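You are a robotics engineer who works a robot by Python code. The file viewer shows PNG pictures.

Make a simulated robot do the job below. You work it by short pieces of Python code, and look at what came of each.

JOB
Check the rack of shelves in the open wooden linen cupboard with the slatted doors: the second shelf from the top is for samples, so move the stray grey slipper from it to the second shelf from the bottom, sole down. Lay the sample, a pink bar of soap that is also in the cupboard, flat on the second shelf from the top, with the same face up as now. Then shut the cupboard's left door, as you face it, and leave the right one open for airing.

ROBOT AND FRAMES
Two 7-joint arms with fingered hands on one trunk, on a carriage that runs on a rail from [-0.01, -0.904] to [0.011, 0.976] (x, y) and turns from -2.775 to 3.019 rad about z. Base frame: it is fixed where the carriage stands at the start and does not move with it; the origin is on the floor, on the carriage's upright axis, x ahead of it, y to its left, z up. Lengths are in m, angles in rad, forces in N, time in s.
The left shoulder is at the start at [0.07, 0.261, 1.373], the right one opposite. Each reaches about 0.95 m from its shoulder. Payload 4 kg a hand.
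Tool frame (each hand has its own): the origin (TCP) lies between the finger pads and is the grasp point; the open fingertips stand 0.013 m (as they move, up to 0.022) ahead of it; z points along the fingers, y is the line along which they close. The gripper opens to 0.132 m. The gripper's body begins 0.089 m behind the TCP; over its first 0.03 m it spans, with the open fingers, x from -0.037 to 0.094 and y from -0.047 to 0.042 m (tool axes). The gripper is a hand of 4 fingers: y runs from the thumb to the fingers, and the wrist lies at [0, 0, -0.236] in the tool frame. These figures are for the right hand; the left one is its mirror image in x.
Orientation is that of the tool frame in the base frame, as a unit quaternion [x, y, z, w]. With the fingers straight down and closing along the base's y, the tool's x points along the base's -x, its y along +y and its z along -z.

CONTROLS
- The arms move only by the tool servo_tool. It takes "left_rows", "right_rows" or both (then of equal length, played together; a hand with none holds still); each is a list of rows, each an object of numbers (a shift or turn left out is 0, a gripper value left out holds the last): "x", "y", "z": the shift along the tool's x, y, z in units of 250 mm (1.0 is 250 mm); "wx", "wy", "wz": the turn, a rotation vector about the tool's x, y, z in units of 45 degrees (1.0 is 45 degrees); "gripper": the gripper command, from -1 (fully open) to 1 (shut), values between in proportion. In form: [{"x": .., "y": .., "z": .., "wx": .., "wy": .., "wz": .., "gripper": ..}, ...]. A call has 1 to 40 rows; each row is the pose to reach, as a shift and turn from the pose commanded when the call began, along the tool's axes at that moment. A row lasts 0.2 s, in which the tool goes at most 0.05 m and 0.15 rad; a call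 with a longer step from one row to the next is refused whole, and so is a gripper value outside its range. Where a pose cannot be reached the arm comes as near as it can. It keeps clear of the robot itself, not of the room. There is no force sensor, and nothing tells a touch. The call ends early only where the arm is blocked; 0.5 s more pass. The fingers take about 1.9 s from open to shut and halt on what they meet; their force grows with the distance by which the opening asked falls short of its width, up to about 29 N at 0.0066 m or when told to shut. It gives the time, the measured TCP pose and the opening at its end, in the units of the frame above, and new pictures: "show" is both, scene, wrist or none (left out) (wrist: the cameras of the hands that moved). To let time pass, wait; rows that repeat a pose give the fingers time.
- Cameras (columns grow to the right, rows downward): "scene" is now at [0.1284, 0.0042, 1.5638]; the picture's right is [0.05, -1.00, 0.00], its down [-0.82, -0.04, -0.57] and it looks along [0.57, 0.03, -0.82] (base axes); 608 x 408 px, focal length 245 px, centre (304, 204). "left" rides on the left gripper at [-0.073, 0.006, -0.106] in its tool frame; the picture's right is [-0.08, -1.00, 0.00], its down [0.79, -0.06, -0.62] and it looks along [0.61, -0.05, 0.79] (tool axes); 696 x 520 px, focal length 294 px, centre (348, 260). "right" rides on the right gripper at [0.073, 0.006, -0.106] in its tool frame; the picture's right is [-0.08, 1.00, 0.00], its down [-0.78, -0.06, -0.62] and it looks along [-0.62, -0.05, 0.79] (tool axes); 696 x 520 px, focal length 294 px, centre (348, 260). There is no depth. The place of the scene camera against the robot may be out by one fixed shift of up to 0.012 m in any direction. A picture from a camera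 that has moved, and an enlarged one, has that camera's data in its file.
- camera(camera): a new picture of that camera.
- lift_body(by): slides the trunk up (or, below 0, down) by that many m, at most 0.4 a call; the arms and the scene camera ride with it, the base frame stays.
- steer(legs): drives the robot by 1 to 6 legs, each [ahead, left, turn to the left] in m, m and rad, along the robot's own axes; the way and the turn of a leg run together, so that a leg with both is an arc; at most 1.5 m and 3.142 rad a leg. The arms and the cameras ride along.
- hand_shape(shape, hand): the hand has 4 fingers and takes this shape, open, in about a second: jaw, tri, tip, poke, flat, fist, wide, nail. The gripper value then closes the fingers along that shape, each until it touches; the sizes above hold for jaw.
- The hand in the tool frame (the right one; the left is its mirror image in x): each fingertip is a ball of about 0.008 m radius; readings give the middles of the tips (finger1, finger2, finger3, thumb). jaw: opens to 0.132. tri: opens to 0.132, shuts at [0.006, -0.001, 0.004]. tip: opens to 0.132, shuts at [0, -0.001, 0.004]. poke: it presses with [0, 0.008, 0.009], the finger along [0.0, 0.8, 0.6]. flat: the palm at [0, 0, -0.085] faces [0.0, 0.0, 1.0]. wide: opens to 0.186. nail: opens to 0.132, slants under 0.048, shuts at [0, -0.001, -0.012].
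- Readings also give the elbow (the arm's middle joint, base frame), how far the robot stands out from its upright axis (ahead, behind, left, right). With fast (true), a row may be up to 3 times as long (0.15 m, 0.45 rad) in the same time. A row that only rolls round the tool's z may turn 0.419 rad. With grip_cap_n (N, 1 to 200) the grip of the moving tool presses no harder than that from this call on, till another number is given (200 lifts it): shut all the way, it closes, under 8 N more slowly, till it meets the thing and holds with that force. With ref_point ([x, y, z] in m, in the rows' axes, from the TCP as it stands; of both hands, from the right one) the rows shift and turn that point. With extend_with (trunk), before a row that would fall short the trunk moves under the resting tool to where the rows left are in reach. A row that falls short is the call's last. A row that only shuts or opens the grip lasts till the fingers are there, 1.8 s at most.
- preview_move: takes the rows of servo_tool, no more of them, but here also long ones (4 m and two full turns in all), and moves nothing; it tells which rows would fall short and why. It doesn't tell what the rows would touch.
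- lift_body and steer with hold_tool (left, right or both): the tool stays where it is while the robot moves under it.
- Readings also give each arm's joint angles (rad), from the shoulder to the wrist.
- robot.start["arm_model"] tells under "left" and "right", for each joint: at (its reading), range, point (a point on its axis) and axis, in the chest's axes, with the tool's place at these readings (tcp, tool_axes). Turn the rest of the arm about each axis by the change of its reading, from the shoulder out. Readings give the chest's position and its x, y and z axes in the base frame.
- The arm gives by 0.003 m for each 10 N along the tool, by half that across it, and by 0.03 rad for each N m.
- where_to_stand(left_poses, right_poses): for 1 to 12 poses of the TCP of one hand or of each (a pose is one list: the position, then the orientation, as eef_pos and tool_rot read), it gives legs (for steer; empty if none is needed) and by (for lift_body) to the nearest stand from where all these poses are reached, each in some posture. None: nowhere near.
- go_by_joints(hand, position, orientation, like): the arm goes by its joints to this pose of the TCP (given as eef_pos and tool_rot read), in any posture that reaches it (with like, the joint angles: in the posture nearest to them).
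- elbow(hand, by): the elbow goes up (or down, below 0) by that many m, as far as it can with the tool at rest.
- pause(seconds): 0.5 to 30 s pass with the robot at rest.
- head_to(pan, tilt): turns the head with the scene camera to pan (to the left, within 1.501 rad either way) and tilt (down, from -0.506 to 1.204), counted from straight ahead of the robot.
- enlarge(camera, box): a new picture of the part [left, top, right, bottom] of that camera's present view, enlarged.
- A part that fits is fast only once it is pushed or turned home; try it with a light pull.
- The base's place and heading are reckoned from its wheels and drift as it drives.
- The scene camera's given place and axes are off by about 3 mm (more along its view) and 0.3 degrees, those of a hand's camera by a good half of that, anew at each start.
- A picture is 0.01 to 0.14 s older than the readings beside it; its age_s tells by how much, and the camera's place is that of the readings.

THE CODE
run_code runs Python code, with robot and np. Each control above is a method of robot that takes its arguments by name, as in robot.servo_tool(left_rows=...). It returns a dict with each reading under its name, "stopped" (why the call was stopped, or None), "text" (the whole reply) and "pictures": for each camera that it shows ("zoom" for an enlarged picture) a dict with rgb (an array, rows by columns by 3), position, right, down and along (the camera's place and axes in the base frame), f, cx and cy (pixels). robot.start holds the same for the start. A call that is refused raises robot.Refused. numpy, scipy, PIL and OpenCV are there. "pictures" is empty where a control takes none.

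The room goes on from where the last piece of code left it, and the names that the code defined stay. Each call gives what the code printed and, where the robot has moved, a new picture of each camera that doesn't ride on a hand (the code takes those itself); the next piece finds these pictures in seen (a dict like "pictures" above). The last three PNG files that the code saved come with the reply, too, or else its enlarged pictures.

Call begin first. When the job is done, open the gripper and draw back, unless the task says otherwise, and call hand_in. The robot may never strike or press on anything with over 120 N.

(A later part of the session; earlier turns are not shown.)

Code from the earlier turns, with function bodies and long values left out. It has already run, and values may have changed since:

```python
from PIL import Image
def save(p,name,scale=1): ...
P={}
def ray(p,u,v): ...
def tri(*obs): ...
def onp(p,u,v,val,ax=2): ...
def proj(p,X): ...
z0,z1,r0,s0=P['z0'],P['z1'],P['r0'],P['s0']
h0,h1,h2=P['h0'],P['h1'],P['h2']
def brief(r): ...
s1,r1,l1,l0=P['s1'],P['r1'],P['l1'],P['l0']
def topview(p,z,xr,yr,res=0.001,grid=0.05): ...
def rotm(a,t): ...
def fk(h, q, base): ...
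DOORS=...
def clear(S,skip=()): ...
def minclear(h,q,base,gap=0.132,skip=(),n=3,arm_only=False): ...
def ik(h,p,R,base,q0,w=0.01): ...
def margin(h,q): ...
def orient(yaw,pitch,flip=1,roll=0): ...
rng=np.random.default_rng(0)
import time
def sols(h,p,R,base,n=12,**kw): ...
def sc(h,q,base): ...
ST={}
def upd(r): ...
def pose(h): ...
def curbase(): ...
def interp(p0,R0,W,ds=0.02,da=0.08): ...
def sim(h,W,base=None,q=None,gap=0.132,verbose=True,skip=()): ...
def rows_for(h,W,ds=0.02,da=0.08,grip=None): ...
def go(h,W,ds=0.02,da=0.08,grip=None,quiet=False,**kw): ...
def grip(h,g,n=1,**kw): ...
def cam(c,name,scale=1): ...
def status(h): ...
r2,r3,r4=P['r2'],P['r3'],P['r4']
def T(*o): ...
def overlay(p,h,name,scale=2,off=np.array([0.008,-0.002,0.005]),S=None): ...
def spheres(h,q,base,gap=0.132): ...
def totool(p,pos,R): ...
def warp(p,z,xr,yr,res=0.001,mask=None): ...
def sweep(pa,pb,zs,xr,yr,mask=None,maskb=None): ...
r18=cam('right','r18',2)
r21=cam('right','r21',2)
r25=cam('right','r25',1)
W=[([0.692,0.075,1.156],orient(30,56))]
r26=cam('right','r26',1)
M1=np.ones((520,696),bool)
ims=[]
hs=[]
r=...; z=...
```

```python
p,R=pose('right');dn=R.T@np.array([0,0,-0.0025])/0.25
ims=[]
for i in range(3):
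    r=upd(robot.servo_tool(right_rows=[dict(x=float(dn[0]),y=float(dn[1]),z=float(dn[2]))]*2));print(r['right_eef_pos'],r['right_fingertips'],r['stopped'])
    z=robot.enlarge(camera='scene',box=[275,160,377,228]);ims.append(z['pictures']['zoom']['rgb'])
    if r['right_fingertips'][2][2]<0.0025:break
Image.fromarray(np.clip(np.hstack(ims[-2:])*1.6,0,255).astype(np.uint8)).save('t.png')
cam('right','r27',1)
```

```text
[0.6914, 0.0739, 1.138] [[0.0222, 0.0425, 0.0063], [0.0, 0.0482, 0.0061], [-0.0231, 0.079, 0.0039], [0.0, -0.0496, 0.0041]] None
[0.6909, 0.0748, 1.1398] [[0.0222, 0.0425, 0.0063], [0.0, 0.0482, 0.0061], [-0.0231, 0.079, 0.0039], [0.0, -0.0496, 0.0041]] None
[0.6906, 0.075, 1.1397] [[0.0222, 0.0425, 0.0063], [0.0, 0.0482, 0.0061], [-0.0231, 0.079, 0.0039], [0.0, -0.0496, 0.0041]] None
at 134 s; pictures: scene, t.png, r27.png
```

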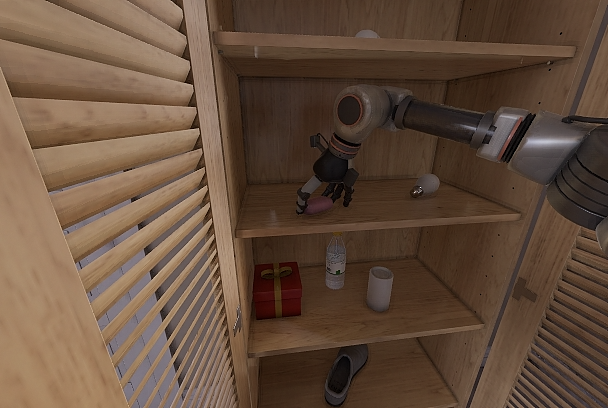

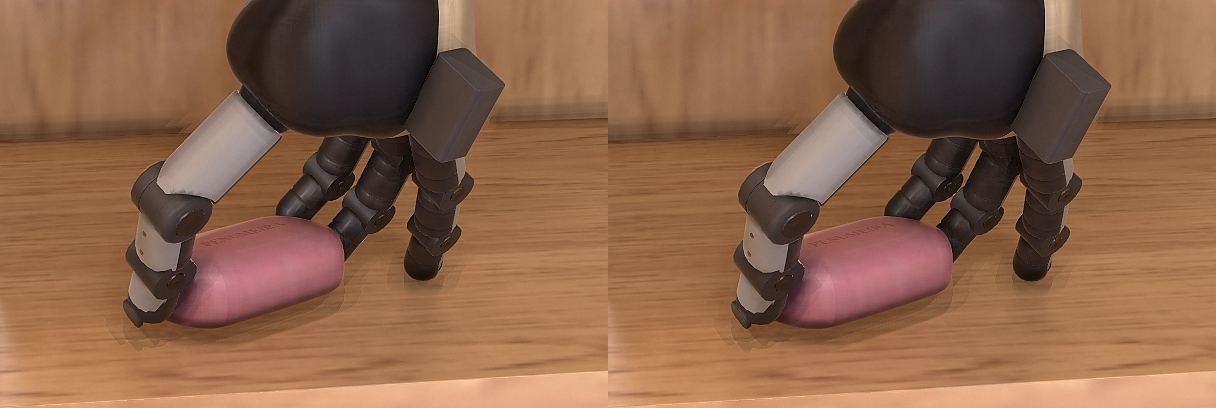

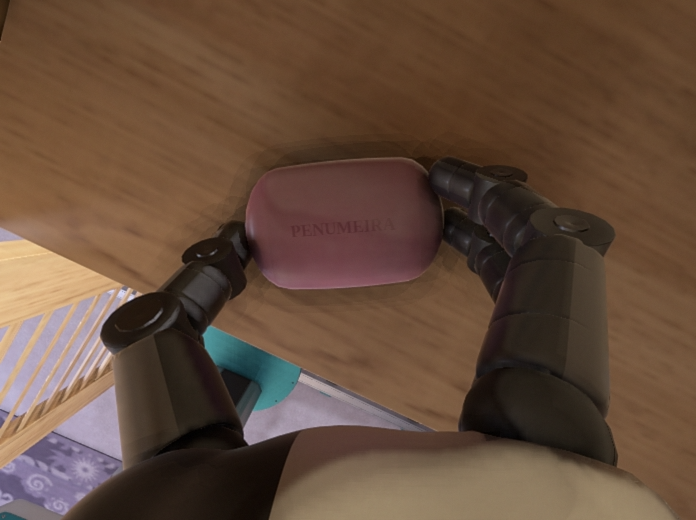

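```python
def shift(h,v,n=2,grip=None,**kw):
    p,R=pose(h);d=R.T@np.array(v)/0.25
    rows=[dict(x=float(d[0]*i/n),y=float(d[1]*i/n),z=float(d[2]*i/n)) for i in range(1,n+1)]
    if grip is not None:
        for w in rows:w['gripper']=grip
    r=upd(robot.servo_tool(**{h+'_rows':rows},**kw));print(r[h+'_eef_pos'],r[h+'_fingertips'],r[h+'_finger_gap'],r['stopped']);return r
r=shift('right',[0,0,0.006])
r=grip('right',-0.08,n=2)
z=robot.enlarge(camera='scene',box=[275,160,377,228]);a=z['pictures']['zoom']['rgb']
r=shift('right',[0,0,-0.004],n=3)
z=robot.enlarge(camera='scene',box=[275,160,377,228]);b=z['pictures']['zoom']['rgb']
Image.fromarray(np.clip(np.hstack([a,b])*1.6,0,255).astype(np.uint8)).save('t.png')
cam('right','r28',1)
```

```text
[0.6917, 0.0732, 1.1399] [[0.0222, 0.0425, 0.0063], [0.0, 0.0482, 0.0061], [-0.0231, 0.079, 0.0039], [0.0, -0.0496, 0.0041]] 0.0789 None
right t 135.6 stopped None p [0.6918 0.0732 1.14  ] yaw/pitch [29.9 62.4] y [ 0.5  -0.87 -0.  ] gap 0.0811 q [2.114, 0.501, -1.799, 1.185, -1.22, 1.311, -1.412] elbow [0.3689, -0.2108, 1.2731] chest [0.203 0.    1.1  ] [(-0.005, 'sh1.12', 19), (0.041, 'sh1.46', 12), (0.117, 'bottle', 19)]
[[0.0222, 0.0425, 0.0063], [0.0, 0.0482, 0.0061], [-0.0231, 0.079, 0.0039], [0.0, -0.0496, 0.0041]]
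[0.6919, 0.0752, 1.1378] [[0.0222, 0.0425, 0.0063], [0.0, 0.0482, 0.0061], [-0.0226, 0.0798, 0.0026], [0.0, -0.0496, 0.0041]] 0.078 None
at 137 s; pictures: scene, t.png, r28.png
```

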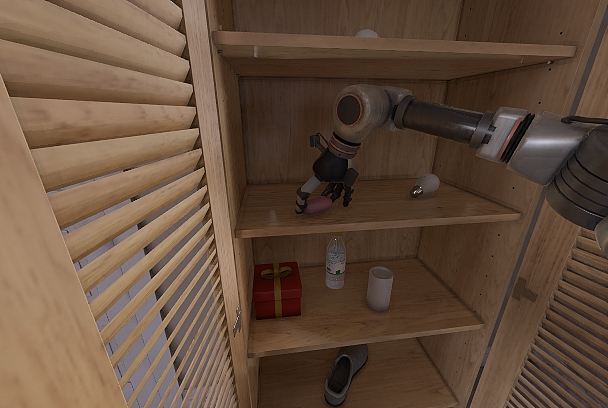

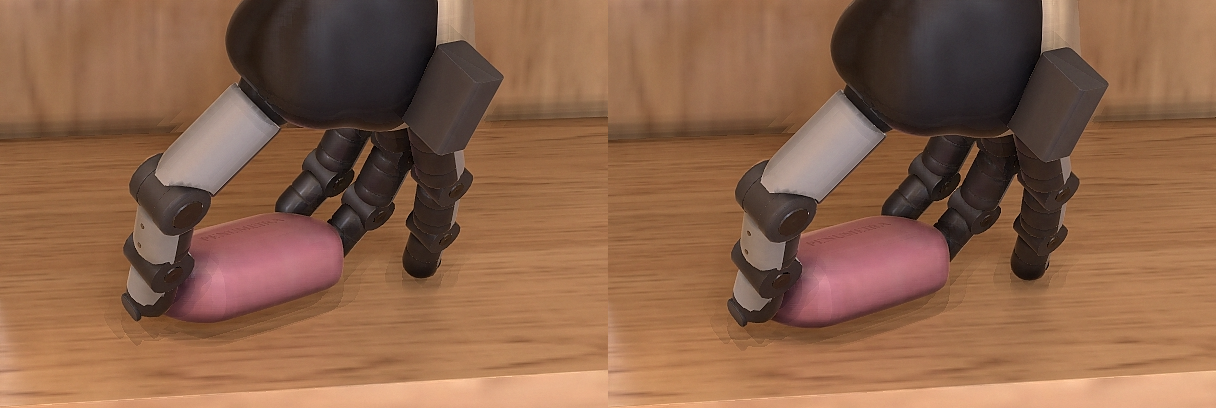

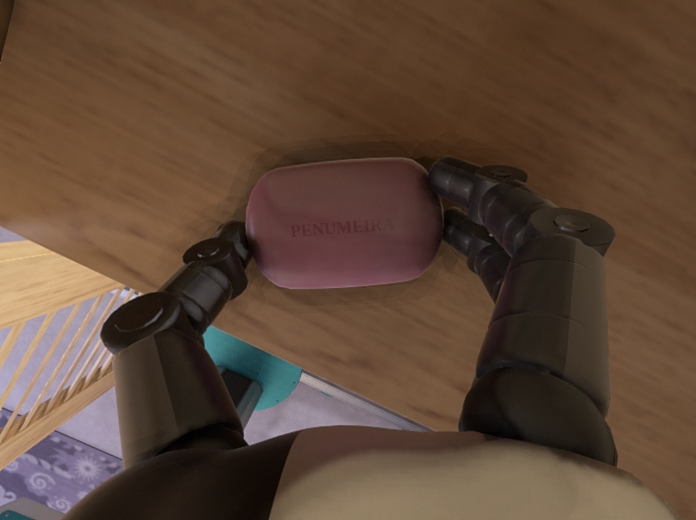

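```python
rows=[{'gripper':float(g)} for g in np.linspace(-0.15,-0.9,10)]+[{'gripper':-0.9}]*2
r=upd(robot.servo_tool(right_rows=rows));status('right');print(r['right_fingertips'])
cam('right','r29',1)
z=robot.enlarge(camera='scene',box=[260,150,390,237]);save(z['pictures']['zoom'],'zw.png',2)
```

```text
right t 141.7 stopped None p [0.6924 0.0747 1.1347] yaw/pitch [30.1 62.3] y [ 0.5  -0.87 -0.  ] gap 0.1228 q [2.107, 0.503, -1.799, 1.194, -1.225, 1.302, -1.407] elbow [0.3705, -0.2119, 1.2676] chest [0.205 0.    1.1  ] [(-0.011, 'sh1.12', 19), (0.046, 'sh1.46', 12), (0.103, 'wallL', 25)]
[[0.0233, 0.071, 0.0057], [0.0002, 0.0707, 0.0052], [-0.0226, 0.103, -0.0123], [0.0001, -0.072, 0.0031]]
at 142 s; pictures: scene, r29.png, zw.png
```

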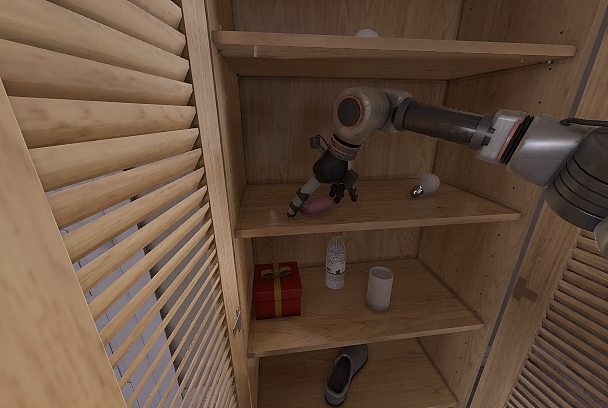

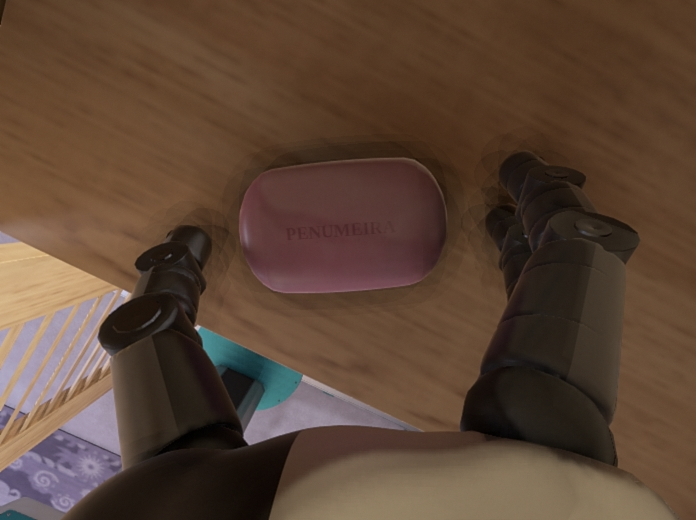

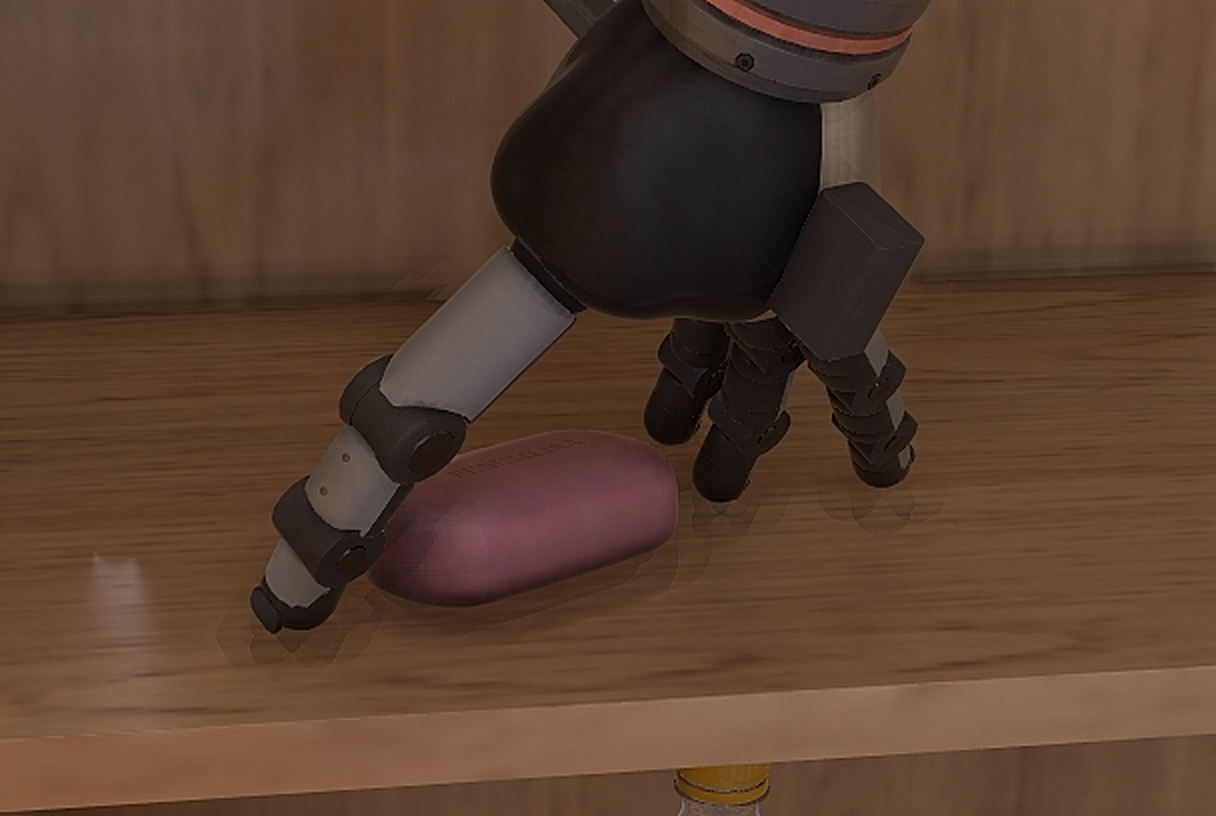

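```python
W=[([0.688,0.072,1.15],orient(30,60)),([0.635,0.043,1.18],orient(28,54)),([0.54,0.05,1.22],orient(10,42))]
sim('right',W,skip=('sh1.12',))
r=go('right',W,ds=0.012,da=0.05)
cam('right','r30',1)
r=upd(robot.head_to(pan=0.6,tilt=0.5));P['s30']=r['pictures']['scene']
cam('left','l30',1)
status('left')
```

```text
(0.034, 'sh1.46', 12) 0.72 0.0 [ 2.13  0.53 -1.79  1.22 -1.23  1.29 -1.4 ] [ 0.36 -0.22  1.27]
   (0.021, 'sh1.46', 12) 0.73 0.0 [ 2.23  0.71 -1.77  1.49 -1.28  1.25 -1.26] [ 0.32 -0.27  1.28]
   (0.037, 'sh1.46', 12) 0.47 0.0 [ 2.5   0.75 -1.79  1.88 -1.49  1.29 -0.58] [ 0.25 -0.29  1.33]
{"right joints allow a turn about the tool's z of": [3.491, -2.443]}
right t 145.5 stopped None p [0.5387 0.0493 1.2194] yaw/pitch [ 9.9 41.9] y [ 0.17 -0.99  0.  ] gap 0.1228 q [2.498, 0.756, -1.792, 1.894, -1.497, 1.283, -0.572] elbow [0.2518, -0.292, 1.3294] chest [0.204 0.    1.102] [(0.077, 'doorR', 5), (0.096, 'sh1.12', 19), (0.11, 'sh1.46', 18)]
left t 147.0 stopped None p [0.5315 0.618  1.1307] yaw/pitch [-89.9  89.9] y [-0.  1. -0.] gap 0.1322 q [-0.408, 2.388, 0.398, 1.393, -0.822, 1.567, -1.412] elbow [0.2101, 0.7103, 1.3452] chest [0.204 0.    1.102] [(0.127, 'doorL', 0), (0.265, 'wallL', 26), (0.284, 'sh1.12', 25)]
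at 147 s; pictures: scene, r30.png, l30.png
```

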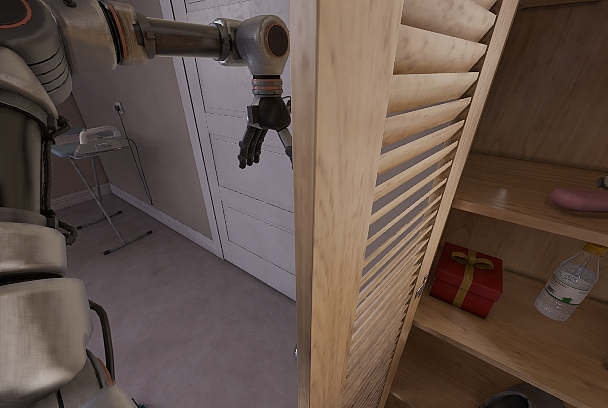

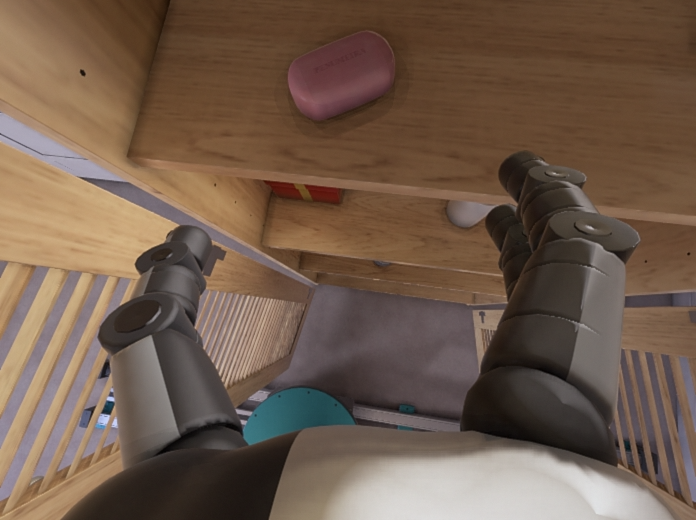

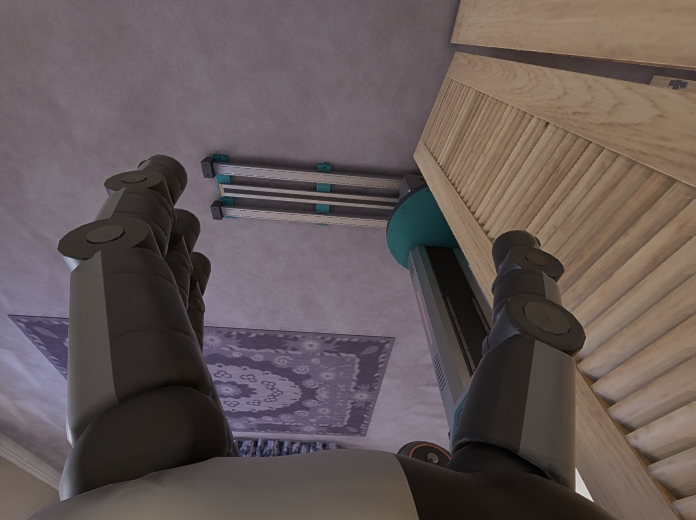

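```python
r=upd(robot.hand_shape(shape='poke',hand='left'));print(r['left_fingertips'])
z=robot.enlarge(camera='scene',box=[200,60,360,190]);save(z['pictures']['zoom'],'zw.png',1)
s30=P['s30'];l30=P['l30']
def vline(*obs):
    A=[];b=[]
    for p,u,v in obs:
        o,d=ray(p,u,v);n=np.array([-d[1],d[0]]);n/=np.linalg.norm(n);A.append(n);b.append(n@o[:2])
    x=np.linalg.lstsq(np.array(A),np.array(b),rcond=None)[0];return x.round(4),(np.array(A)@x-b).round(4)
print('free edge outer',vline((s30,316,5),(s30,298,400),(l30,415,152),(l1,725/2,318/2),(l1,790/2,900/2),(l0,360,130)))
print('free edge inner',vline((h2,383/2,2),(h2,500/2,680/2),(r1,963/2,18/2),(s0,120,300),(s30,311,400)))
print('hinge edge outer',vline((l30,455,53),(l30,690,185),(l1,793/2,92/2),(l1,1380/2,245/2),(l0,384,42)))
print('wall outer front',vline((l30,452,43),(l30,690,69),(l1,788/2,71/2),(l1,1380/2,121/2),(l0,384,35)))
print('wall inner front',vline((r3,5,762/2),(r3,240/2,767/2),(r21,10/2,456/2),(r21,300/2,466/2),(r18,10/2,298/2),(r18,330/2,443/2)))
save(s30,'t.png',2)
```

```text
[[-0.0229, 0.0084, -0.0302], [0.0004, 0.0112, -0.0309], [0.0228, 0.009, -0.0303], [0.0002, 0.0024, 0.0044]]
free edge outer (array([0.2523, 0.3393]), array([ 0.0047, -0.0077, -0.0036,  0.0017,  0.0013, -0.0024]))
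free edge inner (array([0.2346, 0.322 ]), array([-0.0002, -0.0002,  0.003 , -0.0037,  0.0017]))
hinge edge outer (array([0.6251, 0.6468]), array([ 0.0197,  0.0148, -0.0136, -0.0057, -0.0151]))
wall outer front (array([0.6011, 0.4492]), array([ 0.0007, -0.0006, -0.0002,  0.0002, -0.0001]))
wall inner front (array([0.6049, 0.261 ]), array([ 0.0003,  0.0007, -0.0006,  0.0002, -0.0002, -0.0004]))
at 149 s; pictures: scene, zw.png, t.png
```

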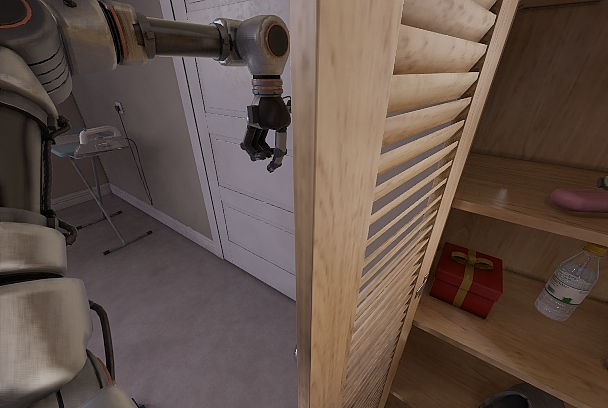

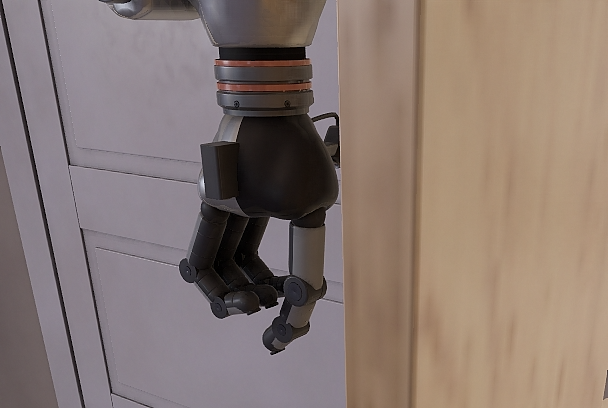

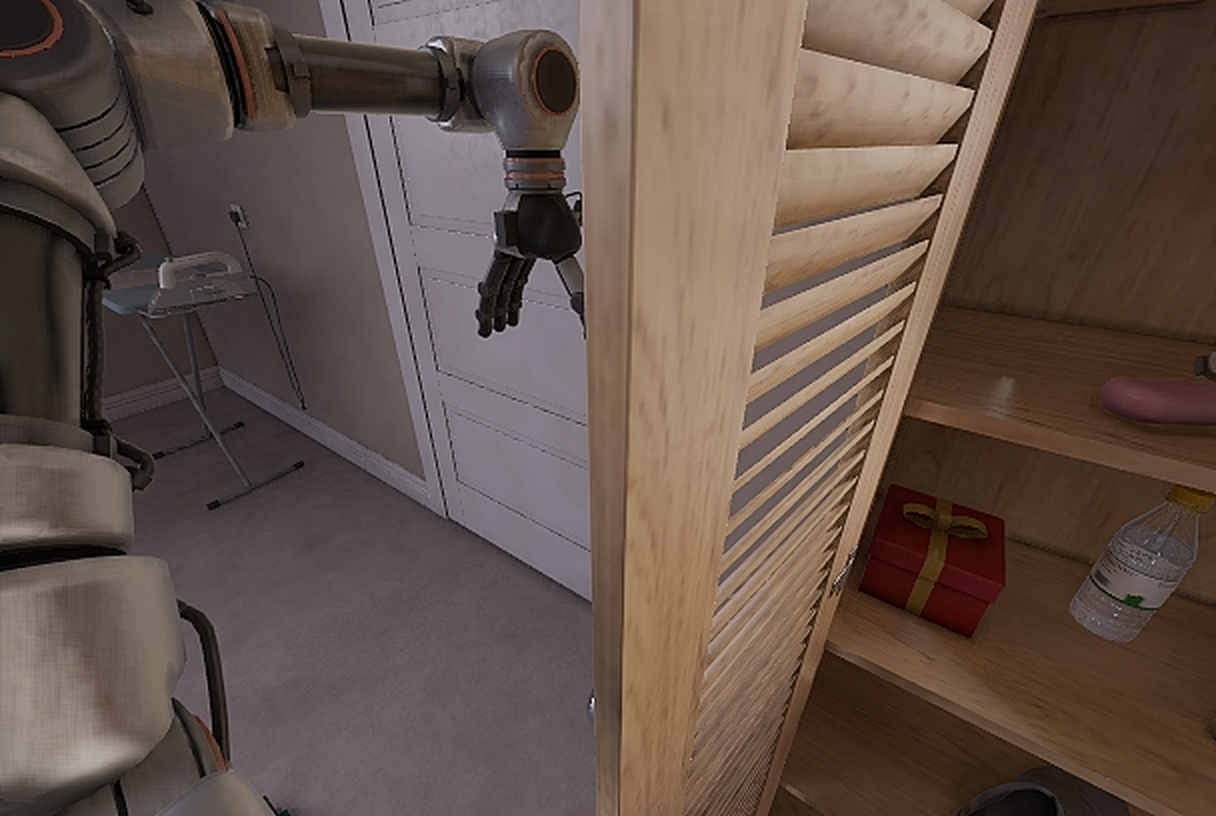

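```python
print('free edge outer',vline((s30,290,5),(s30,298,400),(l30,415,152),(l1,725/2,318/2),(l1,790/2,900/2),(l0,360,130)))
print('free edge inner',vline((h2,383/2,2),(h2,500/2,680/2),(r1,963/2,18/2),(s30,316,5),(s30,311,400)))
print('hinge edge',[onp(l,u,v,y,1) for l,u,v in[(l30,690,185),(l1,1380/2,245/2)] for y in(0.27,0.28)])
print('wall outer front',[onp(l,u,v,0.277,1) for l,u,v in[(l30,690,69),(l1,1380/2,121/2),(l30,452,43)]])
H=np.array([0.581,0.277])
def doorvec(phi):
    f=np.radians(phi);return np.array([-np.sin(f),-np.cos(f)]),np.array([-np.cos(f),np.sin(f)])
def setdoor(phi):
    u,n=doorvec(phi);DOORS['doorL']=(H-0.01*n,H-0.01*n+0.345*u)
TIP=np.array([0,0.0024,0.0044])
def pushpose(phi,z,pitch,beta,roll,r=0.312,stand=0.0):
    u,n=doorvec(phi);c=np.r_[H+r*u+(0.008+stand)*n,z]
    yaw=np.degrees(np.arctan2(-n[1],-n[0]))-beta
    R=orient(yaw,pitch,1,roll);return c-R@TIP,R
def selfclear(h,q,base):
    S=spheres(h,q,base,0.03)[0][5:]
    out=[]
    for lo,hi in[([-0.12,-0.2,-0.25],[0.145,0.2,0.13]),([-0.06,-0.1,0.1],[0.17,0.1,0.38]),([-0.1,-0.1,-2],[0.1,0.1,0])]:
        c=(np.array(lo)+hi)/2+[0,base[0],base[2]];e=(np.array(hi)-lo)/2;d=np.abs(S[:,:3]-c)-e
        out.append((np.linalg.norm(np.maximum(d,0),axis=1)+np.minimum(d.max(1),0)-S[:,3]).min())
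    return round(min(out),3)
def simdoor(base,z,pitch,b0,b1,roll,q=None,verbose=False):
    q=np.array(ST['left_joint angles']) if q is None else q
    p0,R0=fk('left',q,base)[:2];setdoor(100.4)
    worst=[(9,),9,9,0]
    seq=[(100.4,p,R) for p,R in interp(p0,R0,[pushpose(100.4,z,pitch,b0,roll,stand=0.06)])]
    seq+=[(f,*pushpose(f,z,pitch,b0+(b1-b0)*(1-f/100),roll)) for f in np.arange(100,-0.1,-4)]
    for f,p,R in seq:
        setdoor(f);q,e=ik('left',p,R,base,q);c=minclear('left',q,base,0.03,arm_only=True)[0]
        s=selfclear('left',q,base);m=margin('left',q)
        worst=[min(worst[0],c+(f,)),min(worst[1],s),min(worst[2],round(m,2)),max(worst[3],round(e,3))]
        if verbose:print(f,c,s,q.round(2),fk('left',q,base)[2][3].round(2))
    setdoor(100.4);return worst,q.round(2)
for zc in(1.10,):
  for dz in(0.05,0.15,0.25):
    for pitch,roll in[(30,-90),(40,-90),(30,90),(30,0),(40,180)]:
      for b0,b1 in[(10,25),(25,25)]:
        print(dz,pitch,roll,b0,b1,*simdoor((0.204,0,zc),zc+dz,pitch,b0,b1,roll))
print(pushpose(100,1.2,30,10,-90)[1].round(2))
```

```text
free edge outer (array([0.2451, 0.3381]), array([-0.0037, -0.0043, -0.0072,  0.0013,  0.0008, -0.0029]))
free edge inner (array([0.2361, 0.323 ]), array([-0.0012, -0.0012,  0.0015, -0.0005,  0.0017]))
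hinge edge [array([0.5082, 0.27  , 0.9569]), array([0.5109, 0.28  , 0.9648]), array([0.5819, 0.27  , 1.0258]), array([0.5832, 0.28  , 1.0349])]
wall outer front [array([0.6   , 0.277 , 0.8846]), array([0.6028, 0.277 , 1.0149]), array([0.5975, 0.277 , 0.0235])]
0.05 30 -90 10 25 [(0.026, 'doorL', 17, np.float64(0.0)), np.float64(0.003), 0.03, np.float64(0.355)] [-0.71  2.54  1.14  2.22  1.09 -1.04  2.11]
0.05 30 -90 25 25 [(0.017, 'doorL', 18, np.float64(0.0)), np.float64(0.021), 0.03, np.float64(0.379)] [-0.75  2.54  1.18  2.21  1.1  -1.13  2.14]
0.05 40 -90 10 25 [(0.05, 'doorL', 17, np.float64(0.0)), np.float64(0.003), 0.03, np.float64(0.279)] [-0.69  2.54  0.77  2.08 -0.5  -0.09  2.97]
0.05 40 -90 25 25 [(0.004, 'doorL', 17, np.float64(0.0)), np.float64(0.02), 0.03, np.float64(0.279)] [-0.89  2.54  1.05  1.81 -0.51  0.3   2.97]
0.05 30 90 10 25 [(0.019, 'doorL', 17, np.float64(0.0)), np.float64(0.049), 0.03, np.float64(0.396)] [-1.12  2.54  1.59  2.19  1.02 -1.44 -1.16]
0.05 30 90 25 25 [(0.022, 'doorL', 17, np.float64(0.0)), np.float64(0.072), 0.03, np.float64(0.382)] [-0.76  2.54  1.18  2.2   1.11 -1.14 -1.  ]
0.05 30 0 10 25 [(0.023, 'doorL', 17, np.float64(0.0)), np.float64(0.05), 0.03, np.float64(0.378)] [-0.76  2.54  1.18  2.21  1.1  -1.13  0.56]
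0.05 30 0 25 25 [(0.023, 'doorL', 17, np.float64(0.0)), np.float64(0.065), 0.03, np.float64(0.374)] [-0.75  2.54  1.17  2.21  1.1  -1.12  0.56]
0.05 40 180 10 25 [(0.011, 'doorL', 17, np.float64(0.0)), np.float64(0.043), 0.03, np.float64(0.413)] [-1.03  2.54  1.7   1.75 -1.9   1.25  0.04]
0.05 40 180 25 25 [(0.013, 'doorL', 18, np.float64(68.0)), np.float64(0.061), 0.03, np.float64(0.361)] [-0.73  2.54  1.26  1.79 -1.71  0.88  0.02]
0.15 30 -90 10 25 [(0.018, 'doorL', 17, np.float64(0.0)), np.float64(0.003), 0.03, np.float64(0.272)] [-0.76  2.54  1.07  1.78 -0.48  0.27  2.97]
0.15 30 -90 25 25 [(0.018, 'doorL', 17, np.float64(0.0)), np.float64(0.021), 0.03, np.float64(0.272)] [-0.76  2.54  1.07  1.78 -0.48  0.27  2.97]
0.15 40 -90 10 25 [(0.014, 'doorL', 17, np.float64(0.0)), np.float64(0.003), 0.03, np.float64(0.284)] [-0.77  2.54  1.08  1.74 -0.45  0.4   2.97]
0.15 40 -90 25 25 [(0.016, 'doorL', 17, np.float64(0.0)), np.float64(0.02), 0.03, np.float64(0.284)] [-0.76  2.53  1.07  1.75 -0.44  0.4   2.97]
0.15 30 90 10 25 [(0.028, 'doorL', 17, np.float64(0.0)), np.float64(0.04), 0.03, np.float64(0.429)] [-1.05  2.54  1.87  1.7  -1.99  1.42  1.61]
0.15 30 90 25 25 [(0.039, 'doorL', 18, np.float64(64.0)), np.float64(0.065), 0.03, np.float64(0.267)] [-0.94  2.54  1.62  1.85 -1.82  0.87  1.18]
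0.15 30 0 10 25 [(0.037, 'doorL', 17, np.float64(4.0)), np.float64(0.042), 0.03, np.float64(0.355)] [-1.06  2.54  1.86  1.86 -2.08  1.14  2.97]
0.15 30 0 25 25 [(0.042, 'doorL', 17, np.float64(0.0)), np.float64(0.065), 0.03, np.float64(0.28)] [-0.91  2.54  1.63  1.81 -1.83  0.95  2.86]
0.15 40 180 10 25 [(0.016, 'doorL', 18, np.float64(64.0)), np.float64(0.043), 0.03, np.float64(0.445)] [-0.98  2.54  1.8   1.58 -1.83  1.34 -0.04]
0.15 40 180 25 25 [(0.013, 'doorL', 18, np.float64(68.0)), np.float64(0.061), 0.03, np.float64(0.444)] [-0.94  2.54  1.77  1.58 -1.81  1.3  -0.04]
0.25 30 -90 10 25 [(0.023, 'doorL', 17, np.float64(0.0)), np.float64(0.003), 0.03, np.float64(0.284)] [-0.69  2.53  1.13  1.67 -0.46  0.37  2.97]
0.25 30 -90 25 25 [(0.026, 'doorL', 17, np.float64(0.0)), np.float64(0.021), 0.03, np.float64(0.283)] [-0.68  2.54  1.11  1.68 -0.45  0.37  2.97]
0.25 40 -90 10 25 [(0.018, 'doorL', 17, np.float64(0.0)), np.float64(0.003), 0.03, np.float64(0.3)] [-0.71  2.54  1.14  1.63 -0.43  0.49  2.97]
0.25 40 -90 25 25 [(0.018, 'doorL', 17, np.float64(0.0)), np.float64(0.02), 0.03, np.float64(0.3)] [-0.71  2.54  1.14  1.63 -0.43  0.49  2.97]
0.25 30 90 10 25 [(0.047, 'doorL', 17, np.float64(0.0)), np.float64(0.039), 0.03, np.float64(0.447)] [-0.62  2.54  1.45  1.5  -1.66  1.09  1.53]
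0.25 30 90 25 25 [(0.039, 'doorL', 18, np.float64(64.0)), np.float64(0.072), 0.03, np.float64(0.445)] [-0.83  2.54  1.8   1.51 -1.85  1.27  1.48]
0.25 30 0 10 25 [(0.052, 'doorL', 17, np.float64(0.0)), np.float64(0.042), 0.03, np.float64(0.426)] [-0.83  2.54  1.8   1.51 -1.85  1.29  2.94]
0.25 30 0 25 25 [(0.056, 'doorL', 17, np.float64(60.0)), np.float64(0.065), 0.03, np.float64(0.407)] [-0.48  2.54  1.29  1.52 -1.58  0.92  2.97]
0.25 40 180 10 25 [(0.016, 'doorL', 18, np.float64(68.0)), np.float64(0.047), 0.03, np.float64(0.471)] [-0.8   2.54  1.75  1.4  -1.69  1.25 -0.17]
0.25 40 180 25 25 [(0.013, 'doorL', 18, np.float64(72.0)), np.float64(0.061), 0.03, np.float64(0.459)] [-0.74  2.54  1.67  1.42 -1.65  1.17 -0.19]
[[ 0.94 -0.17 -0.3 ]
 [-0.34 -0.47 -0.81]
 [ 0.    0.87 -0.5 ]]
at 149 s; pictures: none, as the robot has not moved
```

```python
t0=time.time();res=[]
zc=1.10;base=(0.204,0,zc)
for dz in(-0.35,-0.25,0.1,0.2):
  for pitch,roll in[(25,-90),(15,-90),(25,0),(35,180),(15,90)]:
    for b0,b1 in[(20,15),(25,28)]:
      p,R=pushpose(100.4,zc+dz,pitch,b0,roll,stand=0.06)
      for i in range(6):
        q0=np.array([rng.uniform(0.3,2.6),rng.uniform(0.2,1.3),rng.uniform(-2.3,0.5),1.9,rng.uniform(-2.5,2.5),rng.uniform(-1.5,1.5),rng.uniform(-2.5,2.5)])
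        q,e=ik('left',p,R,base,q0)
        if e<1e-3:
            w,qe=simdoor(base,zc+dz,pitch,b0,b1,roll,q)
            if w[3]<0.002:res.append((min(w[0][0],w[1],w[2]*0.2),dz,pitch,roll,b0,b1,w,q.round(2),qe))
print(time.time()-t0,len(res))
res.sort(key=lambda o:-o[0])
for o in res[:16]:print(round(o[0],3),o[1:6],o[6][0][:3],float(o[6][0][3]),float(o[6][1]),o[6][2],o[7],o[8])
```

```text
51.429590702056885 79
0.05 (0.1, 25, 0, 25, 28) (0.058, 'doorL', 17) 0.0 0.067 0.25 [ 1.15  0.83 -0.45  1.99 -0.53  1.65  0.9 ] [ 2.06 -0.09 -1.39  1.41 -2.12  1.24  2.75]
0.046 (-0.25, 15, -90, 25, 28) (0.066, 'doorL', 17) 0.0 0.048 0.23 [ 0.75  1.24 -1.35  1.95 -0.65  1.32  1.21] [ 1.34 -0.12 -2.07  1.64 -0.12 -1.3   1.96]
0.044 (0.2, 25, 0, 25, 28) (0.058, 'doorL', 17) 0.0 0.044 0.25 [ 1.64  0.95 -0.86  1.82 -0.29  1.6   0.8 ] [ 2.62 -0.15 -1.96  1.18 -1.3   0.78  2.58]
0.04 (0.1, 15, 90, 25, 28) (0.043, 'doorL', 18) 0.0 0.063 0.2 [ 1.16  1.09 -0.71  2.06 -0.31  1.46 -0.99] [ 2.24 -0.09 -1.62  1.52 -2.2   1.08  1.5 ]
0.04 (0.1, 15, 90, 25, 28) (0.043, 'doorL', 18) 0.0 0.063 0.2 [ 1.15  1.08 -0.69  2.06 -0.32  1.46 -0.98] [ 2.23 -0.09 -1.6   1.52 -2.21  1.1   1.49]
0.038 (-0.35, 15, 90, 20, 15) (0.059, 'doorL', 18) 96.0 0.059 0.19 [ 0.58  1.17 -1.37  1.8  -0.68  1.23 -2.11] [ 0.67 -0.22 -1.6   1.21 -0.66 -1.22 -1.52]
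0.038 (-0.35, 15, 90, 20, 15) (0.059, 'doorL', 18) 96.0 0.059 0.19 [ 0.49  1.15 -1.25  1.79 -0.73  1.26 -2.07] [ 0.75 -0.21 -1.7   1.23 -0.57 -1.27 -1.45]
0.038 (0.1, 25, 0, 25, 28) (0.058, 'doorL', 17) 0.0 0.067 0.19 [ 1.21  0.93 -0.58  2.   -0.47  1.6   0.79] [ 2.17 -0.08 -1.51  1.4  -2.02  1.15  2.81]
0.036 (-0.35, 15, 90, 25, 28) (0.043, 'doorL', 18) 0.0 0.036 0.23 [ 1.09  1.13 -1.99  1.79 -0.51  1.18 -2.28] [ 0.42 -0.17 -1.25  1.32 -0.82 -0.8  -1.89]
0.036 (-0.25, 15, 90, 25, 28) (0.043, 'doorL', 18) 0.0 0.078 0.18 [ 1.18  1.26 -1.85  1.98 -0.53  1.24 -2.05] [ 1.02 -0.07 -1.75  1.6  -0.31 -1.24 -1.55]
0.034 (-0.25, 15, -90, 20, 15) (0.073, 'doorL', 17) 80.0 0.034 0.17 [ 0.7   1.29 -1.33  1.99 -0.63  1.24  1.2 ] [ 1.15 -0.21 -1.91  1.51 -0.15 -1.52  1.82]
0.034 (0.1, 15, 90, 25, 28) (0.043, 'doorL', 18) 0.0 0.061 0.17 [ 0.97  0.46 -0.08  1.99 -0.66  1.75 -0.35] [ 1.64 -0.16 -1.01  1.6  -2.69  1.5   0.98]
0.034 (0.2, 25, 0, 20, 15) (0.064, 'doorL', 17) 100.0 0.035 0.17 [ 1.46  0.79 -0.51  1.82 -0.47  1.64  1.08] [ 2.42 -0.23 -1.59  1.05 -1.76  1.25  2.74]
0.028 (-0.25, 25, -90, 25, 28) (0.06, 'doorL', 17) 0.0 0.048 0.14 [ 1.45  1.27 -2.07  2.05 -0.63  1.14  1.17] [ 1.47 -0.14 -2.07  1.7   0.16 -1.25  1.95]
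0.028 (-0.25, 15, 90, 20, 15) (0.059, 'doorL', 18) 96.0 0.049 0.14 [ 0.95  1.31 -1.61  2.02 -0.56  1.19 -2.  ] [ 1.04 -0.2  -1.8   1.49 -0.26 -1.49 -1.45]
0.026 (-0.25, 25, -90, 25, 28) (0.06, 'doorL', 17) 0.0 0.048 0.13 [ 1.32  1.28 -1.92  2.04 -0.66  1.17  1.21] [ 1.59 -0.18 -2.18  1.71  0.22 -1.21  2.09]
at 149 s; pictures: none, as the robot has not moved
```

```python
base=curbase();setdoor(100.4)
qa=np.array(ST['left_joint angles'])
pS,RS=pushpose(100.4,1.2,25,25,-20,stand=0.06)
qs,e=ik('left',pS,RS,base,[1.15,0.83,-0.45,1.99,-0.53,1.65,0.55]);print(qs.round(2),pS)
pM,RM=np.array([0.40,0.58,1.15]),orient(-95,35,1,-20)
qm,e=ik('left',pM,RM,base,[1.25,1.0,-0.8,1.7,-0.4,1.6,0.3]);print(qm.round(2),e)
for s in np.linspace(0,1,11):
    q=qa+(qm-qa)*s;p,R,pts,_=fk('left',q,base);print(round(s,1),p.round(2),pts[3].round(2),pts[5].round(2),minclear('left',q,base,0.03,n=1),selfclear('left',q,base))
sim('left',[(pS,RS)],base,qm,gap=0.03)
print('right')
W=[([0.46,-0.08,1.0],orient(-10,55)),([0.36,-0.18,0.75],orient(-10,70)),([0.28,-0.2,0.55],orient(-10,80))]
sim('right',W)
```

```text
[ 1.24  0.99 -0.66  2.01 -0.44  1.58  1.08] [0.2908 0.4024 1.2011]
[ 1.26  1.45 -0.84  1.66 -0.6   1.73  0.76] 0.0001696728799963068
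0.0 [0.53 0.62 1.13] [0.21 0.71 1.35] [0.53 0.62 1.37] [(0.124, 'doorL', 0)] 0.256
0.1 [0.5  0.66 1.15] [0.16 0.74 1.34] [0.49 0.68 1.39] [(0.124, 'doorL', 0)] 0.274
0.2 [0.47 0.69 1.16] [0.12 0.76 1.32] [0.44 0.73 1.39] [(0.124, 'doorL', 0)] 0.293
0.3 [0.44 0.71 1.16] [0.09 0.78 1.29] [0.41 0.77 1.38] [(0.124, 'doorL', 0)] 0.308
0.4 [0.42 0.72 1.15] [0.06 0.8  1.26] [0.38 0.81 1.37] [(0.124, 'doorL', 0)] 0.322
0.5 [0.41 0.71 1.14] [0.05 0.82 1.22] [0.36 0.83 1.34] [(0.124, 'doorL', 0)] 0.336
0.6 [0.4  0.7  1.13] [0.05 0.83 1.19] [0.36 0.84 1.32] [(0.124, 'doorL', 0)] 0.346
0.7 [0.4  0.68 1.13] [0.06 0.84 1.15] [0.36 0.84 1.3 ] [(0.124, 'doorL', 0)] 0.333
0.8 [0.4  0.65 1.13] [0.08 0.84 1.13] [0.38 0.83 1.28] [(0.124, 'doorL', 0)] 0.315
0.9 [0.4  0.62 1.14] [0.11 0.84 1.11] [0.4  0.81 1.28] [(0.124, 'doorL', 0)] 0.297
1.0 [0.4  0.58 1.15] [0.14 0.83 1.1 ] [0.42 0.77 1.29] [(0.124, 'doorL', 0)] 0.277
   (0.05, 'doorL', 25) 0.29 0.0 [ 1.36  1.09 -0.85  2.02 -0.38  1.54  0.96] [0.27 0.78 1.08]
right
   (0.002, 'doorR', 5) 0.16 0.0 [ 2.39  1.06 -2.05  2.35 -1.74  1.39 -0.14] [ 0.22 -0.37  1.24]
   (-0.019, 'doorR', 5) 0.04 0.0 [ 2.04  1.52 -2.45  2.4  -2.21  1.13 -0.36] [ 0.12 -0.43  1.1 ]
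   (-0.028, 'doorR', 5) 0.03 0.0 [ 1.41  1.17 -2.5   2.09 -2.62  0.75  0.1 ] [ 0.23 -0.39  1.05]
at 149 s; pictures: none, as the robot has not moved
```

```python
def simelbow(h,q,base,by):
    p,R,pts,_=fk(h,q,base);z0=pts[3][2];worst=(9,)
    for i in range(300):
        pp,RR,pts,axs=fk(h,q,base)
        if (pts[3][2]-z0-by)*np.sign(by)>=0:break
        J=np.vstack([np.cross(axs,pp-pts).T,axs.T]);nv=np.linalg.svd(J)[2][-1]
        dz=fk(h,q+1e-3*nv,base)[2][3][2]-pts[3][2];nv*=np.sign(dz*by)
        qn,e=ik(h,p,R,base,q+0.03*nv)
        if margin(h,qn)<0.1:break
        q=qn;worst=min(worst,minclear(h,q,base)[0])
    print('elbow',worst,q.round(2),fk(h,q,base)[2][3].round(2));return q
W1=[([0.52,0.05,1.05],orient(0,55)),([0.50,0.05,0.72],orient(0,55))]
L=sim('right',W1)
q=simelbow('right',L[-1][3],base,-0.25)
W2=[([0.42,-0.12,0.66],orient(-15,55)),([0.36,-0.19,0.60],orient(-20,60))]
L=sim('right',W2,base,q)
S=spheres('right',L[-1][3],base)[0];print((np.linalg.norm(S[:,:2]-H,axis=1)-S[:,3]).min(),selfclear('right',L[-1][3],base))
```

```text
(0.047, 'sh1.12', 22) 0.45 0.0 [ 2.33  0.67 -1.94  2.06 -1.6   1.27 -0.2 ] [ 0.3  -0.27  1.31]
   (0.067, 'sh1.12', 18) 0.3 0.0 [ 1.7   0.46 -2.22  2.13 -2.46  1.19  0.43] [ 0.42 -0.2   1.13]
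elbow (0.08, 'doorR', 5) [ 0.69  0.69 -1.04  2.18 -2.74  1.6  -0.43] [ 0.28 -0.27  0.88]
   (-0.004, 'doorR', 5) 0.03 0.0 [ 0.7   1.15 -1.33  2.31 -2.83  1.34 -0.  ] [ 0.19 -0.39  0.97]
   (-0.013, 'doorR', 5) 0.03 0.006 [-0.56  0.67  0.13  2.22 -2.83  1.2  -0.87] [-0.05 -0.29  0.84]
0.4338450407177683 0.143
at 149 s; pictures: none, as the robot has not moved
```

```python
def sweepclear(h,q,base,gap=0.05):
    S=spheres(h,q,base,gap)[0];return round(float((np.linalg.norm(S[:,:2]-H,axis=1)-S[:,3]).min()-0.347),3)
for W2 in([([0.40,-0.03,0.55],orient(-10,65)),([0.33,-0.10,0.45],orient(-20,70))],
          [([0.42,-0.03,0.62],orient(-15,60)),([0.36,-0.12,0.55],orient(-35,60))],
          [([0.42,-0.03,0.66],orient(-15,65)),([0.35,-0.12,0.64],orient(-35,70))]):
    L=sim('right',W1+W2,gap=0.05);print(sweepclear('right',L[-1][3],base),selfclear('right',L[-1][3],base))
```

```text
(0.05, 'sh1.12', 22) 0.45 0.0 [ 2.33  0.67 -1.94  2.06 -1.6   1.27 -0.2 ] [ 0.3  -0.27  1.31]
   (0.067, 'sh1.12', 18) 0.3 0.0 [ 1.7   0.46 -2.22  2.13 -2.46  1.19  0.43] [ 0.42 -0.2   1.13]
   (0.098, 'sh0.78', 22) 0.15 0.0 [ 1.33  0.55 -2.35  2.01 -2.71  1.14  0.64] [ 0.39 -0.23  1.  ]
   (0.104, 'doorR', 5) 0.03 0.003 [ 1.18  0.51 -2.54  1.83 -2.83  0.99  0.96] [ 0.37 -0.22  0.95]
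0.006 0.176
   (0.05, 'sh1.12', 22) 0.45 0.0 [ 2.33  0.67 -1.94  2.06 -1.6   1.27 -0.2 ] [ 0.3  -0.27  1.31]
   (0.067, 'sh1.12', 18) 0.3 0.0 [ 1.7   0.46 -2.22  2.13 -2.46  1.19  0.43] [ 0.42 -0.2   1.13]
   (0.099, 'sh0.78', 22) 0.22 0.0 [ 1.46  0.57 -2.31  2.15 -2.64  1.3   0.69] [ 0.39 -0.24  1.04]
   (0.078, 'doorR', 5) 0.09 0.0 [ 1.24  0.7  -2.33  2.08 -2.77  1.35  0.96] [ 0.35 -0.28  0.99]
-0.007 0.112
   (0.05, 'sh1.12', 22) 0.45 0.0 [ 2.33  0.67 -1.94  2.06 -1.6   1.27 -0.2 ] [ 0.3  -0.27  1.31]
   (0.067, 'sh1.12', 18) 0.3 0.0 [ 1.7   0.46 -2.22  2.13 -2.46  1.19  0.43] [ 0.42 -0.2   1.13]
   (0.099, 'sh0.78', 22) 0.27 0.0 [ 1.58  0.62 -2.29  2.2  -2.46  1.22  0.59] [ 0.39 -0.25  1.09]
   (0.031, 'doorR', 5) 0.2 0.0 [ 1.54  0.88 -2.36  2.28 -2.49  1.23  0.77] [ 0.33 -0.33  1.07]
0.008 0.108
at 149 s; pictures: none, as the robot has not moved
```

```python
def selfclear2(h,q,base):
    S=spheres(h,q,base,0.05)[0][3:];out=[]
    for lo,hi in[([-0.15,-0.2,-0.25],[0.145,0.2,0.13]),([-0.06,-0.1,0.1],[0.17,0.1,0.38]),([-0.15,-0.11,-2],[0.1,0.11,0])]:
        c=(np.array(lo)+hi)/2+[0,base[0],base[2]];e=(np.array(hi)-lo)/2;d=np.abs(S[:,:3]-c)-e
        out.append((np.linalg.norm(np.maximum(d,0),axis=1)+np.minimum(d.max(1),0)-S[:,3]).min())
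    return round(float(min(out)),3)
W1=[([0.51,0.05,1.05],orient(0,55)),([0.48,0.05,0.70],orient(0,55))]
L=sim('right',W1,gap=0.05)
q1=simelbow('right',L[-1][3],base,-0.27)
t0=time.time();res=[]
for i in range(400):
    p=np.array([rng.uniform(0.1,0.36),rng.uniform(-0.25,-0.02),rng.uniform(0.35,0.7)]);yw,pt=rng.uniform(-40,10),rng.uniform(35,85);R=orient(yw,pt)
    pm=np.array([0.38,0.02,p[2]*0.6+0.28])
    q=q1.copy();wc=9;wm=9;ok=True
    for pp,RR in interp(*fk('right',q1,base)[:2],[(pm,orient(yw/2,(pt+55)/2)),(p,R)],0.05,0.2):
        q,e=ik('right',pp,RR,base,q)
        if e>1e-3:ok=False;break
        wc=min(wc,minclear('right',q,base,0.05)[0][0],selfclear2('right',q,base)+0.02);wm=min(wm,margin('right',q))
    if ok:res.append((min(wc,sweepclear('right',q,base),wm*0.5),p.round(2),round(yw),round(pt),wc,sweepclear('right',q,base),round(wm,2),q.round(2),fk('right',q,base)[2][3].round(2)))
res.sort(key=lambda o:-o[0])
for o in res[:8]:print(*o)
print(time.time()-t0)
```

```text
(0.056, 'sh1.12', 22) 0.42 0.0 [ 2.34  0.68 -1.94  2.09 -1.59  1.28 -0.17] [ 0.3  -0.27  1.31]
   (0.078, 'sh1.12', 18) 0.25 0.0 [ 1.65  0.44 -2.24  2.16 -2.53  1.23  0.5 ] [ 0.42 -0.19  1.11]
elbow (0.079, 'doorR', 5) [ 0.74  0.72 -1.19  2.2  -2.76  1.56 -0.32] [ 0.28 -0.28  0.89]
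0.03781667643763509 [ 0.21 -0.14  0.51] -23 83 0.039 0.147 0.08 [ 0.22  1.19 -1.3   2.11 -2.74  1.04  0.07] [ 0.12 -0.39  0.94]
0.036 [ 0.17 -0.14  0.52] -18 85 0.036 0.164 0.1 [ 0.2   1.23 -1.35  2.17 -2.75  1.02  0.01] [ 0.11 -0.4   0.95]
0.036 [ 0.22 -0.1   0.59] -34 84 0.036 0.104 0.12 [ 0.24  1.18 -1.15  2.33 -2.6   1.32  0.23] [ 0.12 -0.39  0.94]
0.032 [ 0.14 -0.23  0.52] -26 85 0.032 0.182 0.09 [ 0.12  1.44 -1.35  2.11 -2.77  0.75  0.14] [ 0.09 -0.42  1.03]
0.028805544421262264 [ 0.21 -0.09  0.4 ] 3 85 0.061 0.103 0.06 [ 0.29  0.91 -1.47  1.75 -2.78  0.89 -0.35] [ 0.15 -0.33  0.86]
0.024 [ 0.28 -0.21  0.48] -12 81 0.024 0.175 0.05 [ 0.36  1.23 -1.36  1.85 -2.54  0.78 -0.34] [ 0.13 -0.4   0.96]
0.023 [ 0.27 -0.16  0.49] -2 81 0.023 0.142 0.07 [ 0.39  1.19 -1.4   1.95 -2.61  0.85 -0.41] [ 0.14 -0.39  0.95]
0.02284521937036943 [ 0.3  -0.15  0.55] -31 78 0.027 0.108 0.05 [ 0.33  1.18 -1.16  2.11 -2.6   1.17  0.06] [ 0.14 -0.39  0.95]
15.97429347038269
at 149 s; pictures: none, as the robot has not moved
```

```python
res=[];t0=time.time()
qW=L[-1][3]
for name,qq in[('W1',qW),('elb',q1)]:
  for i in range(500):
    qf=np.array([rng.uniform(-0.7,0.5),rng.uniform(0.1,0.7),rng.uniform(-1.2,0.5),rng.uniform(0.8,2.1),rng.uniform(-2.7,-1.8),rng.uniform(0.3,1.7),qq[6]])
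    sw=sweepclear('right',qf,base)
    if sw<0.07:continue
    wc=9
    for s in np.linspace(0,1,12):
        q=qq+(qf-qq)*s;wc=min(wc,minclear('right',q,base,0.05)[0][0],selfclear2('right',q,base))
    p,R,pts,_=fk('right',qf,base)
    res.append((round(min(wc,sw),3),name,wc,sw,qf.round(2),p.round(2),pts[3].round(2),R[:,2].round(2)))
res.sort(key=lambda o:-o[0])
for n in('W1','elb'):
  for o in [o for o in res if o[1]==n][:5]:print(*o)
```

```text
0.089 W1 0.089 0.182 [ 0.01  0.67 -1.04  0.9  -2.19  0.55  0.5 ] [ 0.18 -0.18  0.26] [ 0.09 -0.27  0.79] [-0.11  0.02 -0.99]
0.087 W1 0.087 0.154 [-0.08  0.67 -0.69  1.14 -2.4   1.12  0.5 ] [ 0.17 -0.19  0.32] [ 0.07 -0.27  0.8 ] [-0.37 -0.06 -0.93]
0.086 W1 0.086 0.182 [-0.3   0.6  -0.83  0.94 -2.14  0.46  0.5 ] [ 0.03 -0.12  0.25] [-0.   -0.25  0.79] [-0.18  0.15 -0.97]
0.084 W1 0.084 0.182 [-0.66  0.52 -0.56  0.84 -2.68  1.12  0.5 ] [-0.35 -0.24  0.38] [-0.11 -0.23  0.82] [-0.86 -0.24 -0.46]
0.083 W1 0.095 0.083 [ 0.05  0.5  -1.03  0.98 -2.15  1.61  0.5 ] [ 0.04 -0.08  0.38] [ 0.11 -0.21  0.76] [-0.86 -0.08 -0.5 ]
0.084 elb 0.084 0.155 [-0.06  0.48 -0.84  0.82 -2.34  0.87 -0.32] [ 0.1  -0.11  0.25] [ 0.07 -0.21  0.76] [-0.39  0.01 -0.92]
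0.084 elb 0.084 0.101 [-0.25  0.69 -0.38  1.32 -1.91  0.81 -0.32] [ 0.31 -0.12  0.4 ] [ 0.03 -0.29  0.81] [ 0.1   0.4  -0.91]
0.084 elb 0.084 0.182 [-0.44  0.65 -0.8   1.12 -2.37  0.72 -0.32] [-0.09 -0.13  0.29] [-0.04 -0.27  0.81] [-0.43  0.06 -0.9 ]
0.084 elb 0.084 0.182 [-0.31  0.66 -0.61  1.33 -2.48  1.15 -0.32] [ 0.06 -0.14  0.33] [ 0.   -0.27  0.8 ] [-0.43 -0.03 -0.9 ]
0.084 elb 0.084 0.182 [-0.68  0.35  0.24  1.57 -2.54  0.98 -0.32] [ 0.15 -0.2   0.38] [-0.12 -0.19  0.81] [ 0.03  0.07 -1.  ]
at 149 s; pictures: none, as the robot has not moved
```

```python
r=upd(robot.hand_shape(shape='fist',hand='right'))
r=upd(robot.head_to(pan=-0.5,tilt=0.9))
r=go('right',[([0.51,0.05,1.17],orient(5,48))]+W1,ds=0.025,da=0.06)
qW=np.array(ST['right_joint angles']);qf=np.array([-0.2,0.6,-0.6,1.35,-2.3,0.85,0.5]);base=curbase()
for s in np.linspace(0,1,7):
    q=qW+(qf-qW)*s;p,R,pts,_=fk('right',q,base);print(round(s,2),p.round(2),pts[3].round(2),minclear('right',q,base,0.05,n=2),selfclear2('right',q,base),sweepclear('right',q,base))
```

```text
{"right joints allow a turn about the tool's z of": [3.491, -3.84]}
right t 157.0 stopped None p [0.4825 0.0491 0.7017] yaw/pitch [-0.1 54.8] y [ 0. -1.  0.] gap 0.0001 q [1.656, 0.436, -2.243, 2.155, -2.525, 1.23, 0.503] elbow [0.4225, -0.1939, 1.1106] chest [0.203 0.    1.102] [(0.108, 'sh0.78', 22), (0.11, 'sh1.12', 5), (0.149, 'doorL', 12)]
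0.0 [0.48 0.05 0.7 ] [ 0.42 -0.19  1.11] [(0.108, 'sh0.78', 22), (0.11, 'sh1.12', 5)] 0.15 -0.14
0.17 [0.45 0.13 0.65] [ 0.41 -0.2   1.01] [(0.105, 'doorL', 25), (0.113, 'sh0.78', 18)] 0.152 -0.186
0.33 [0.43 0.17 0.61] [ 0.37 -0.21  0.92] [(0.065, 'doorL', 25), (0.13, 'sh0.78', 18)] 0.139 -0.2
0.5 [0.41 0.18 0.56] [ 0.3  -0.22  0.85] [(0.065, 'doorL', 25), (0.119, 'sh0.78', 12)] 0.124 -0.195
0.67 [0.39 0.15 0.49] [ 0.22 -0.23  0.8 ] [(0.112, 'doorL', 25), (0.144, 'doorR', 5)] 0.118 -0.156
0.83 [0.33 0.07 0.41] [ 0.13 -0.24  0.78] [(0.155, 'doorR', 5), (0.201, 'doorL', 19)] 0.124 -0.059
1.0 [ 0.22 -0.04  0.34] [ 0.03 -0.25  0.79] [(0.193, 'doorR', 7), (0.318, 'doorL', 19)] 0.132 0.101
at 157 s; pictures: scene
```

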